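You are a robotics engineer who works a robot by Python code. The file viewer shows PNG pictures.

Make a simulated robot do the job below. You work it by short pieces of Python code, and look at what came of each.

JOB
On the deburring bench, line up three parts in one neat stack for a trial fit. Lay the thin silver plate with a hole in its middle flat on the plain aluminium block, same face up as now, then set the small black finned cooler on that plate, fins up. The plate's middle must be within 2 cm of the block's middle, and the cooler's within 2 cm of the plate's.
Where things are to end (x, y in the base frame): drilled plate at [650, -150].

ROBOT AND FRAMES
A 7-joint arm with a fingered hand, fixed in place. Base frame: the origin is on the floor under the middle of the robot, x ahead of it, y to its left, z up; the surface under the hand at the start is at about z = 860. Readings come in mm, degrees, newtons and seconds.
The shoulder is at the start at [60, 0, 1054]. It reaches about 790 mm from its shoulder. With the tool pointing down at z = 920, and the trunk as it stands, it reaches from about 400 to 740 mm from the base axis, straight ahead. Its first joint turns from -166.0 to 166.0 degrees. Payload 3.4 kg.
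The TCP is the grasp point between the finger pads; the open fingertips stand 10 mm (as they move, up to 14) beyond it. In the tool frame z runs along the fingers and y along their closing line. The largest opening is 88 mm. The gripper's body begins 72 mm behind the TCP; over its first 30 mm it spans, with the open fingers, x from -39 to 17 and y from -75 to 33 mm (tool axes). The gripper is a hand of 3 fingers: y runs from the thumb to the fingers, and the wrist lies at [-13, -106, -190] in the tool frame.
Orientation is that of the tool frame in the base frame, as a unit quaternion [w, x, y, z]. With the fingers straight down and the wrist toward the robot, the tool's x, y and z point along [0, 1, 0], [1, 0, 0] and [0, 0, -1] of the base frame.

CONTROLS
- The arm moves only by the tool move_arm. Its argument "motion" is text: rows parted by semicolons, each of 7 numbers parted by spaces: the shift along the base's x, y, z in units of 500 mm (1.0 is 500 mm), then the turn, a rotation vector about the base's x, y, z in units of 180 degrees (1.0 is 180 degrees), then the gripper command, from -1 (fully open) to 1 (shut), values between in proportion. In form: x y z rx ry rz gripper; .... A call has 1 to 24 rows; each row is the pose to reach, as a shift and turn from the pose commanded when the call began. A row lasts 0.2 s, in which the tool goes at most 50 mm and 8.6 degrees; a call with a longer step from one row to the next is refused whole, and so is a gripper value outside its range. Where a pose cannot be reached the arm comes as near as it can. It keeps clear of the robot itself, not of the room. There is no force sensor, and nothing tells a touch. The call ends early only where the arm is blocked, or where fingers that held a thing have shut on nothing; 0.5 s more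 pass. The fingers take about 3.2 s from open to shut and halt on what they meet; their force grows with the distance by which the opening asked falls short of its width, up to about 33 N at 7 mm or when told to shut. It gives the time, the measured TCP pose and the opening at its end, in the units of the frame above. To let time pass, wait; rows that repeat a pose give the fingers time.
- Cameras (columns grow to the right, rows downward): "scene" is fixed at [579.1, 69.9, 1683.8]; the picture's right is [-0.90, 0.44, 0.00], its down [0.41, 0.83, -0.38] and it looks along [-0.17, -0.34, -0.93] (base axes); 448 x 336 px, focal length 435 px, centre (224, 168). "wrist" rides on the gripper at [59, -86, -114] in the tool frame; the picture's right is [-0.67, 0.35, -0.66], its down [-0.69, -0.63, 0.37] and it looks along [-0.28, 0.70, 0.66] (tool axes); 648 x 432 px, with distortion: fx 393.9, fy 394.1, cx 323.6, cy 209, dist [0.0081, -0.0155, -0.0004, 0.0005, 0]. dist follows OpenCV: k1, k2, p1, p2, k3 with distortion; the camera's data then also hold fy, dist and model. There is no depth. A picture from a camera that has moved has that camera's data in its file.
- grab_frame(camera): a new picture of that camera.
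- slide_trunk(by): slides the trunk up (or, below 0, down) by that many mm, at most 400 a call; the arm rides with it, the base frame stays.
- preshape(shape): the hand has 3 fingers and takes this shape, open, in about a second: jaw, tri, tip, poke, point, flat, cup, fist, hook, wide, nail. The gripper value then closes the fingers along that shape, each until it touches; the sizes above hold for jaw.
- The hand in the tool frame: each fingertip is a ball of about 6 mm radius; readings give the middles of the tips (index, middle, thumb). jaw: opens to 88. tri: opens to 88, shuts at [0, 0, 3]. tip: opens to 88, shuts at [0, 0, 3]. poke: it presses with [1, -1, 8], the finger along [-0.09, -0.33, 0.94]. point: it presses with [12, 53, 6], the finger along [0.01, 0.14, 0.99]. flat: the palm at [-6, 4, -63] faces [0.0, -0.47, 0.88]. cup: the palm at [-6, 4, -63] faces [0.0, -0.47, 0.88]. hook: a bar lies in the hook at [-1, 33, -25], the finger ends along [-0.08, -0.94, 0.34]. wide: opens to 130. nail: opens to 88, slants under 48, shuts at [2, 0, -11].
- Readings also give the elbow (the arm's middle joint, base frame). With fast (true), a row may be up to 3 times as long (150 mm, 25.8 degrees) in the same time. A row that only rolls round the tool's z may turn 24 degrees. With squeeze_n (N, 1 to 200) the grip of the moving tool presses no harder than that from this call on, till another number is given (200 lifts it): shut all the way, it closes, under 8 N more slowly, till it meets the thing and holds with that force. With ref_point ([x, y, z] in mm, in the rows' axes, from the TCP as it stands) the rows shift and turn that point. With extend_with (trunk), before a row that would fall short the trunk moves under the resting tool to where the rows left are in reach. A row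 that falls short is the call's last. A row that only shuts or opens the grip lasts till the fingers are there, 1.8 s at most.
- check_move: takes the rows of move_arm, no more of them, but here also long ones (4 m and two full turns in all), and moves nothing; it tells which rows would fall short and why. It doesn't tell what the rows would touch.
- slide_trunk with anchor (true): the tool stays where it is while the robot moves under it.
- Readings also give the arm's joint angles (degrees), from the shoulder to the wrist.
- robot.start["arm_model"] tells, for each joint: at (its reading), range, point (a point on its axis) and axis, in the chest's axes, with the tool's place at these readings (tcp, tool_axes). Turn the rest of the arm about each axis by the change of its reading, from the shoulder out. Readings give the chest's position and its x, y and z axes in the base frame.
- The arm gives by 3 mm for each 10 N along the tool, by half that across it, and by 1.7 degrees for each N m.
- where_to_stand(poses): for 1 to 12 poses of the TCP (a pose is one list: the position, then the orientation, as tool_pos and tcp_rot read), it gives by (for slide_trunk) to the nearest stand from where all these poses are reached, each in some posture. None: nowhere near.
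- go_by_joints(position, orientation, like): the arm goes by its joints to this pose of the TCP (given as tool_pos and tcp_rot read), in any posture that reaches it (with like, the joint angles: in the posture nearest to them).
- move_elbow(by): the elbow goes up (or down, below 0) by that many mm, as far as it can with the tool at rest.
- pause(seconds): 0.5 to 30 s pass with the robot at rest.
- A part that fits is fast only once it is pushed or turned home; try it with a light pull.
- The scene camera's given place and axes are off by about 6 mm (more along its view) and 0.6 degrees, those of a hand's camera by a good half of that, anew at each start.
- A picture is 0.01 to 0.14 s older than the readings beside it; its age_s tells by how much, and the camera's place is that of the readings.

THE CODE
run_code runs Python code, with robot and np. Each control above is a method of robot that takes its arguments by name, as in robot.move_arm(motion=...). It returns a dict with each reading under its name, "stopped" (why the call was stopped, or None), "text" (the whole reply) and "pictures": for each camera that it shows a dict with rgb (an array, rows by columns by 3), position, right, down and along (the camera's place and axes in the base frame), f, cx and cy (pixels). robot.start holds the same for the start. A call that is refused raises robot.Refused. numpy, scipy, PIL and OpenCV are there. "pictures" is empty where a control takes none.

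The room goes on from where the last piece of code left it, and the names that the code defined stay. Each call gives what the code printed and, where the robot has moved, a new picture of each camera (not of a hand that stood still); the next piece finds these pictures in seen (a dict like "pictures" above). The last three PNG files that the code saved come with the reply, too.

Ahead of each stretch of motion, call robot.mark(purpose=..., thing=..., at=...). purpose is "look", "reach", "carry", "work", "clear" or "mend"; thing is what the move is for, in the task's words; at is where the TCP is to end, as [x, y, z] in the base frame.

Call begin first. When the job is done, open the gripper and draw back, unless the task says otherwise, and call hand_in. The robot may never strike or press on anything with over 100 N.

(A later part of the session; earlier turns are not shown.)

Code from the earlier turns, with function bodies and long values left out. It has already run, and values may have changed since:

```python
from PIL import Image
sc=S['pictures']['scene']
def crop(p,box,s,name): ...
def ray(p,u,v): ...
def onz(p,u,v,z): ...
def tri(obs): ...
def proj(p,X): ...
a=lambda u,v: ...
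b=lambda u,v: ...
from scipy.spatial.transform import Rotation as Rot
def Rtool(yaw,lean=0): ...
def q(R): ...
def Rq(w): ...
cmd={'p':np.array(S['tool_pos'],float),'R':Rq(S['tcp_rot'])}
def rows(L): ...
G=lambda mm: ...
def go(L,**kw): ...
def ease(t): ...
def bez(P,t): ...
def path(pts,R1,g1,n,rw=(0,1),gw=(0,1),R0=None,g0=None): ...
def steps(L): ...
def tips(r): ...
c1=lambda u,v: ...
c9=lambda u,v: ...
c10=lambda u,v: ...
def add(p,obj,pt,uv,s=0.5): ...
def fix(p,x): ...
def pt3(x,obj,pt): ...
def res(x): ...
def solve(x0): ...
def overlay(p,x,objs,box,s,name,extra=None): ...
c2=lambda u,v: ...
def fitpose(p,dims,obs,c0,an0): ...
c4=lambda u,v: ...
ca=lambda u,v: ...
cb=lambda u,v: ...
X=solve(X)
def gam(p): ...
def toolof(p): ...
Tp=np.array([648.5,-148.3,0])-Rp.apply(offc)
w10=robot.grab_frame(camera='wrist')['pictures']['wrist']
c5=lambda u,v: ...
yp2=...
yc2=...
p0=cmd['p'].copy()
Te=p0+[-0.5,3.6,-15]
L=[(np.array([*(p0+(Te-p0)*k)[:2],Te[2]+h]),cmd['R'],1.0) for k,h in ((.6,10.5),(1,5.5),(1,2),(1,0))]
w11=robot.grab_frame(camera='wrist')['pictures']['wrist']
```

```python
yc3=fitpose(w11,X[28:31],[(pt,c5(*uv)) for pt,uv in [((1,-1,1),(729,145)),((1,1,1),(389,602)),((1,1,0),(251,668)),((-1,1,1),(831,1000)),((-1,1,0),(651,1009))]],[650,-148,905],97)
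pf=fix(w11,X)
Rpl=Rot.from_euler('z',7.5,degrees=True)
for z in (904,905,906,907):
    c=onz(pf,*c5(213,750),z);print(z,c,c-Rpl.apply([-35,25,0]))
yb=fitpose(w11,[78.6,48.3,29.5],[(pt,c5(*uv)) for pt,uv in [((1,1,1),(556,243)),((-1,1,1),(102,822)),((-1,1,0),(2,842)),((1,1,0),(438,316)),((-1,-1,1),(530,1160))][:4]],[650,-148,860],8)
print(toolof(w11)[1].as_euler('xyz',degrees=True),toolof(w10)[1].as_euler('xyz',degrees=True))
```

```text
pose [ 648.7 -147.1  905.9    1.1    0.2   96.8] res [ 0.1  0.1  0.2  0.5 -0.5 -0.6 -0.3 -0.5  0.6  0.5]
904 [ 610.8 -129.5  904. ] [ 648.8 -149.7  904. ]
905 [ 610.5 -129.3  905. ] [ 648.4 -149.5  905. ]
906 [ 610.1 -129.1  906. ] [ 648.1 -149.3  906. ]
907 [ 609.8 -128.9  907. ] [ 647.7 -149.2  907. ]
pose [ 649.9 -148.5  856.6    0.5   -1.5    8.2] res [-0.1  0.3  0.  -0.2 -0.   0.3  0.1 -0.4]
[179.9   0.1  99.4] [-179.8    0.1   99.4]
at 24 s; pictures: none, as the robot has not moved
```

```python
p0=cmd['p'].copy();ty=cmd['R'].apply([0,1,0])
Tend=np.array([605,-175,1020.])
L=path([p0,p0-9*ty+[0,0,22],p0-5*ty+[0,0,80],Tend],cmd['R'],-1.0,8,g0=-1.0)
for l in L: print(l[0]-p0)
ck=robot.check_move(motion=rows(L))['text'];assert 'every row' in ck
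robot.mark(purpose='clear',thing='small black finned cooler',at=Tend.tolist())
r12=go([(p0,cmd['R'],-1.0)])
assert r12['finger_gap']>80
r13=go(L)
w13=robot.grab_frame(camera='wrist')['pictures']['wrist'];s13=robot.grab_frame(camera='scene')['pictures']['scene']
u=proj(fix(w13,X),[649,-148,895])[0].astype(int);bx=(u[0]-100,u[1]-100,u[0]+100,u[1]+100);print(bx)
overlay(gam(w13),X,['bl'],bx,5,'a.png');overlay(s13,X,['bl'],(95,205,180,285),11,'b.png')
Image.fromarray(np.hstack([sc['rgb'],s13['rgb']])).resize((1792,672),Image.BICUBIC).save('c.png')
```

```text
[-2.  -0.3  6.3]
[-4.4 -0.9 17.2]
[-7.3 -2.1 32.7]
[-11.7  -4.6  50.7]
[-19.   -9.1  68.6]
[-29.4 -15.5  83.6]
[-41.6 -23.1  94. ]
[-52.5 -29.8  99.8]
time: 25.5
tool_pos: [658.6, -146.2, 921.0]
tcp_rot: [-0.001, 0.647, 0.763, 0.0]
finger_gap: 79.8
shape: jaw
fingertips: [[5.4, 50.4, 2.5], [-9.1, 50.2, 2.7], [0.4, -49.4, 1.3]]
joint angles: [20.3, 51.1, 1.2, 60.0, 26.4, 38.7, -45.5]
elbow: [267.2, -74.9, 1191.8]
joints allow a turn about the tool's z of: [90.0, -30.0]
trunk travel left (down, up): [-527.0, 63.0]
chest position: [0.2, 0.8, 1052.4]
chest axes: [[1.0, 0.0, -0.0001], [0.0, 1.0, -0.0002], [0.0001, 0.0002, 1.0]]
Traceback (most recent call last):
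  File "code25", line 9, in <module>
    assert r12['finger_gap']>80
           ^^^^^^^^^^^^^^^^^^^^
AssertionError
at 26 s; pictures: scene, wrist
```

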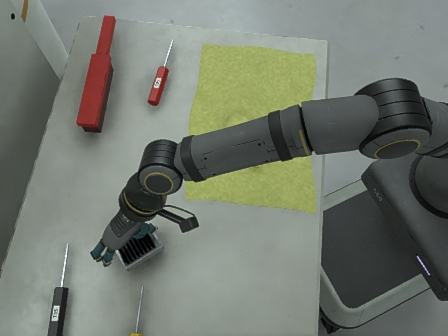

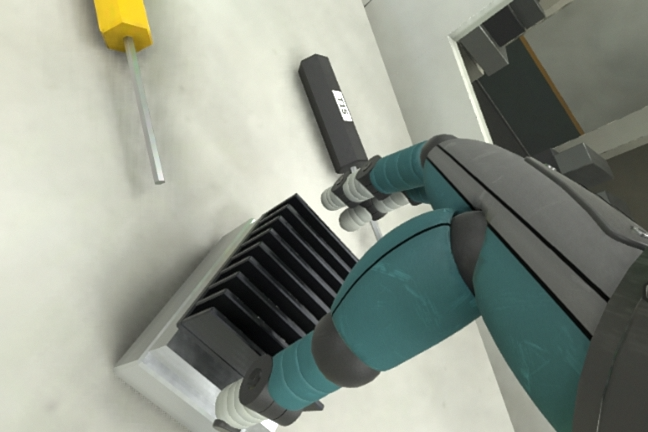

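```python
r13=go(L)
w13=robot.grab_frame(camera='wrist')['pictures']['wrist'];s13=robot.grab_frame(camera='scene')['pictures']['scene']
u=proj(fix(w13,X),[649,-148,895])[0].astype(int);bx=(u[0]-100,u[1]-100,u[0]+100,u[1]+100);print(bx)
overlay(gam(w13),X,['bl'],bx,5,'a.png');overlay(s13,X,['bl'],(95,205,180,285),11,'b.png')
Image.fromarray(np.hstack([sc['rgb'],s13['rgb']])).resize((1792,672),Image.BICUBIC).save('c.png')
```

```text
time: 29.7
tool_pos: [604.3, -176.9, 1020.7]
tcp_rot: [0.0, 0.647, 0.763, 0.001]
finger_gap: 79.8
shape: jaw
fingertips: [[5.4, 50.4, 2.5], [-9.1, 50.2, 2.7], [0.4, -49.4, 1.3]]
joint angles: [25.6, 35.1, 0.9, 67.7, 26.4, 48.5, -47.1]
elbow: [219.1, -79.0, 1245.0]
joints allow a turn about the tool's z of: [100.0, -30.0]
trunk travel left (down, up): [-527.0, 63.0]
chest position: [0.1, 0.8, 1052.4]
chest axes: [[1.0, 0.0, 0.0], [0.0, 1.0, -0.0002], [0.0, 0.0002, 1.0]]
(np.int64(91), np.int64(151), np.int64(291), np.int64(351))
at 30 s; pictures: scene, wrist, a.png, b.png, c.png
```

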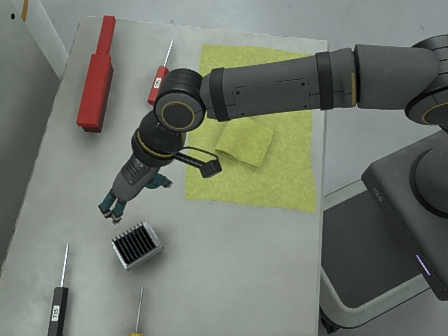

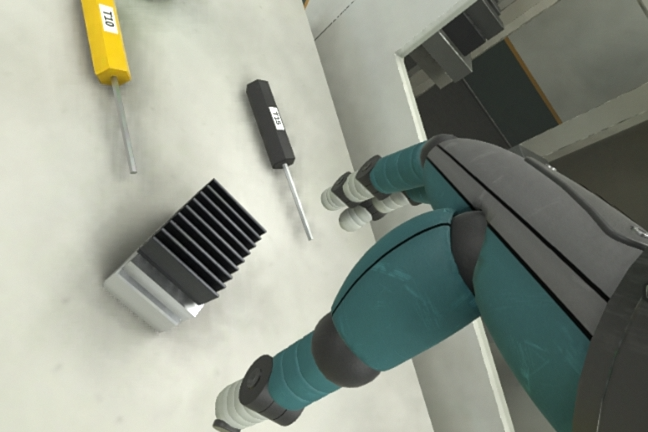

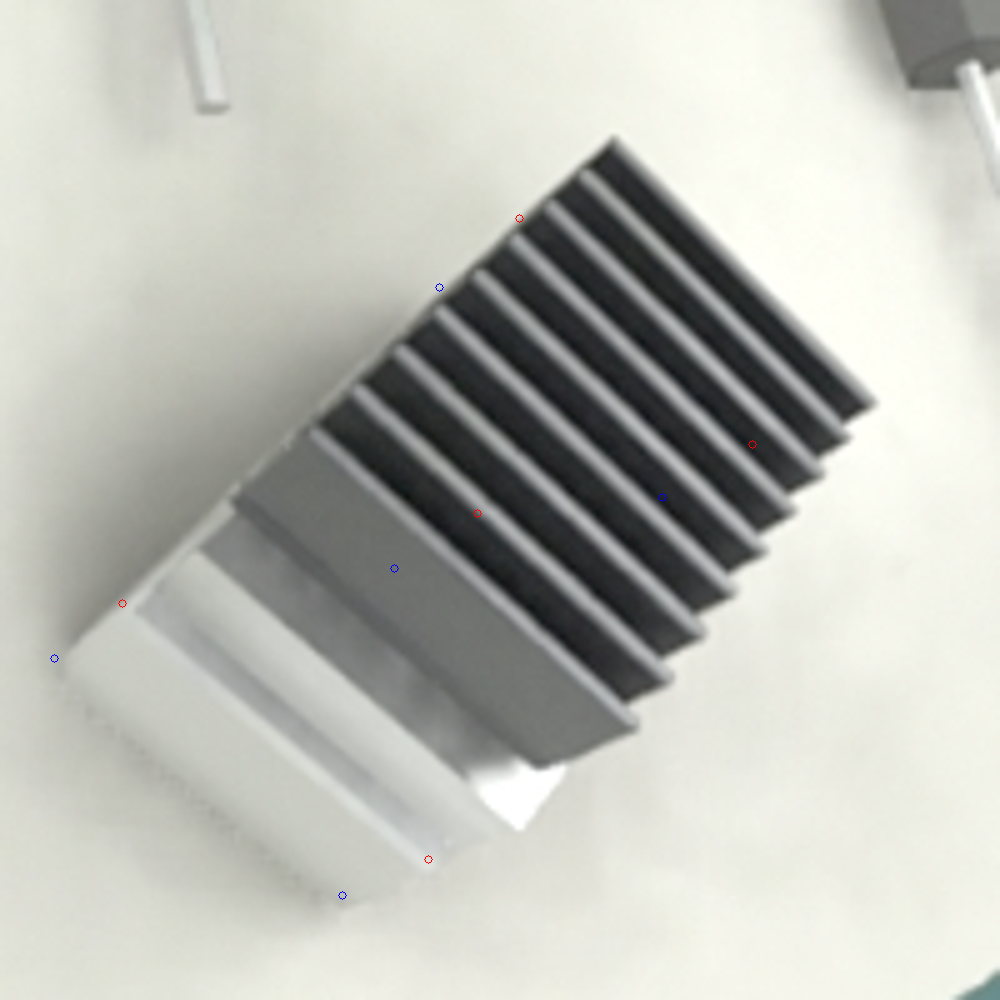

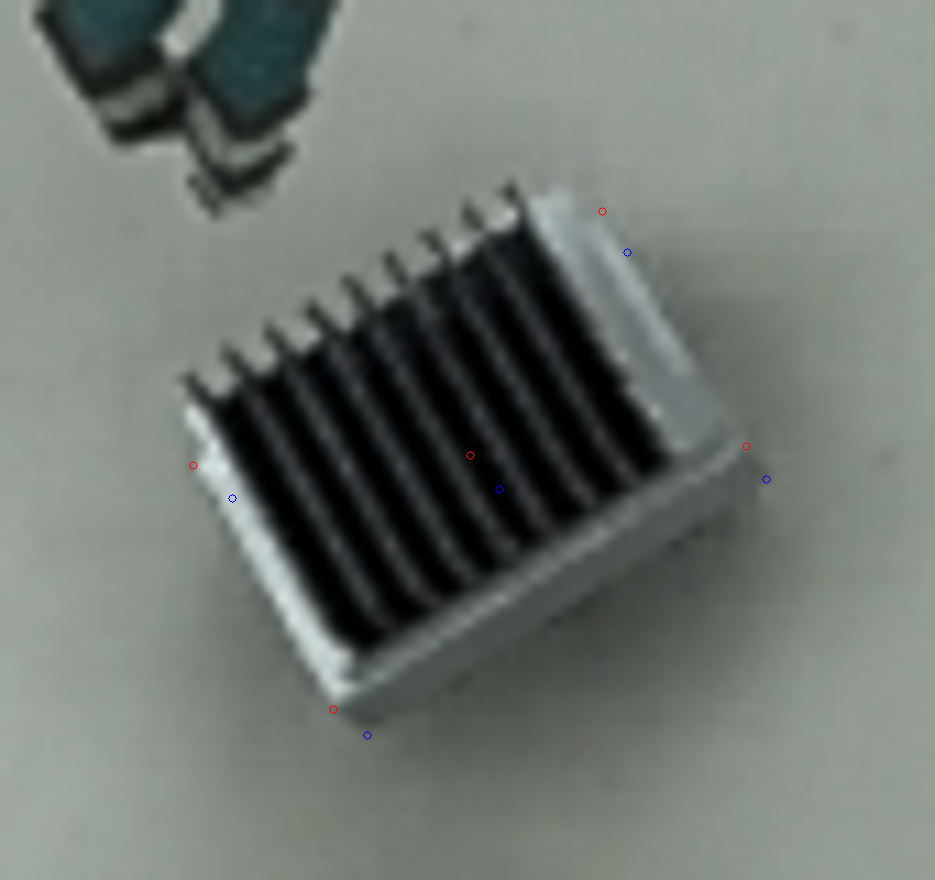

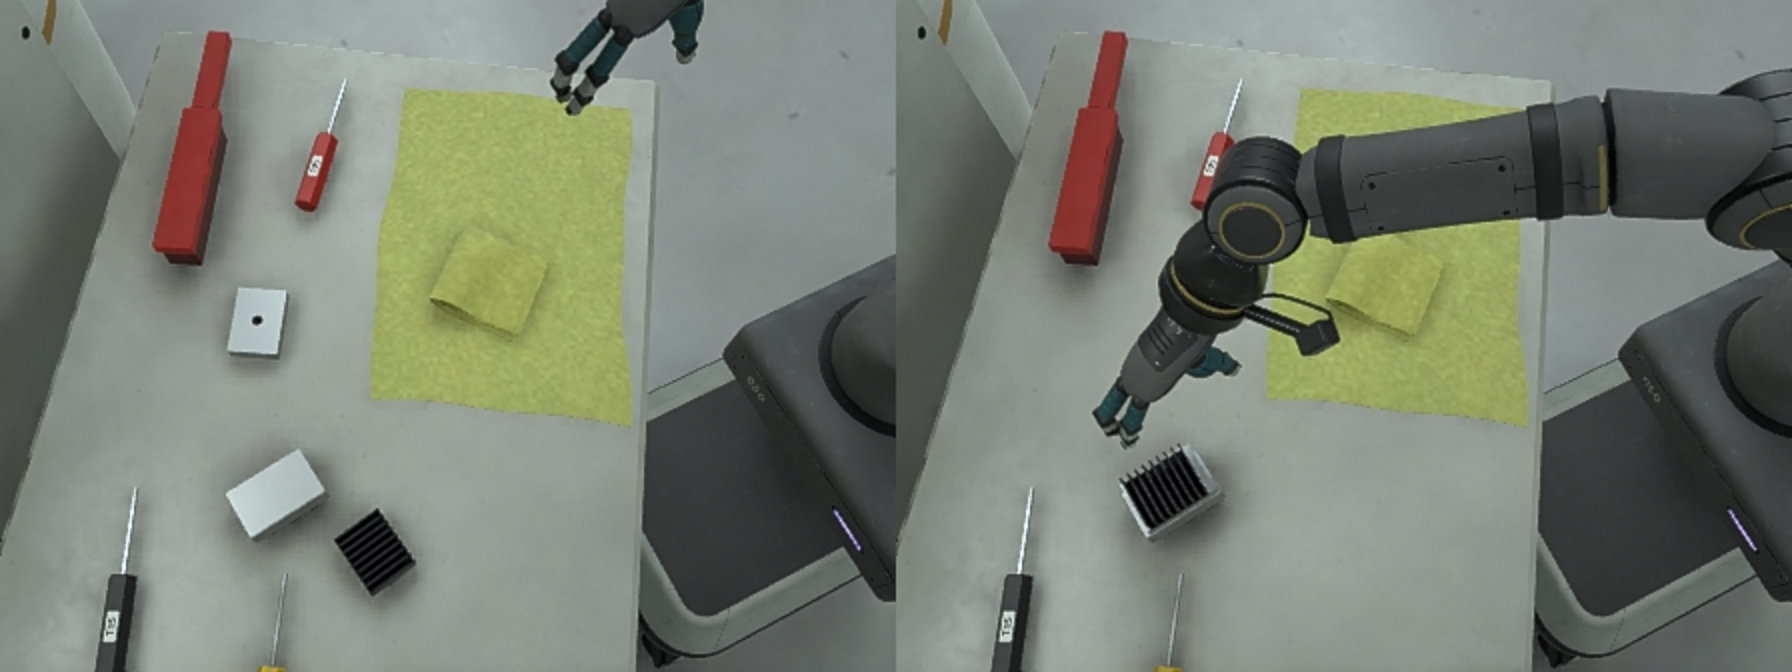

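```python
cf=lambda u,v:(91+u/5,151+v/5);pf=fix(w13,X)
yf=fitpose(w13,X[28:31],[(pt,cf(*uv)) for pt,uv in [((1,-1,1),(616,135)),((-1,-1,1),(879,402)),((1,1,1),(308,433)),((-1,1,1),(634,730)),((1,1,0),(228,503)),((-1,1,0),(538,770))]],[650,-148,905],97)
pm=(onz(pf,*cf(195,549),yf[2])+onz(pf,*cf(522,830),yf[2]))/2+Rpl.apply([35,0,0])
bm=(onz(pf,*cf(125,607),yf[2]-14.8)+onz(pf,*cf(430,871),yf[2]-14.8))/2+Rpl.apply([39.3,0,0])
print('cooler',yf[:3],'plate',pm,'block',bm,np.linalg.norm((yf[:3]-pm)[:2]),np.linalg.norm((bm-pm)[:2]))
```

```text
pose [ 649.1 -147.3  905.5    0.1    0.1   97.3] res [ 0.1  0.2 -0.3 -0.4 -0.2  0.2  0.1 -0.   0.1 -0.6  0.1  0.5]
cooler [ 649.1 -147.3  905.5] plate [ 648.  -149.4  905.5] block [ 647.5 -148.1  890.7] 2.332157327069351 1.3908271173389724
at 30 s; pictures: none, as the robot has not moved
```

Request:
hand_in()

```text
Handed in.
```

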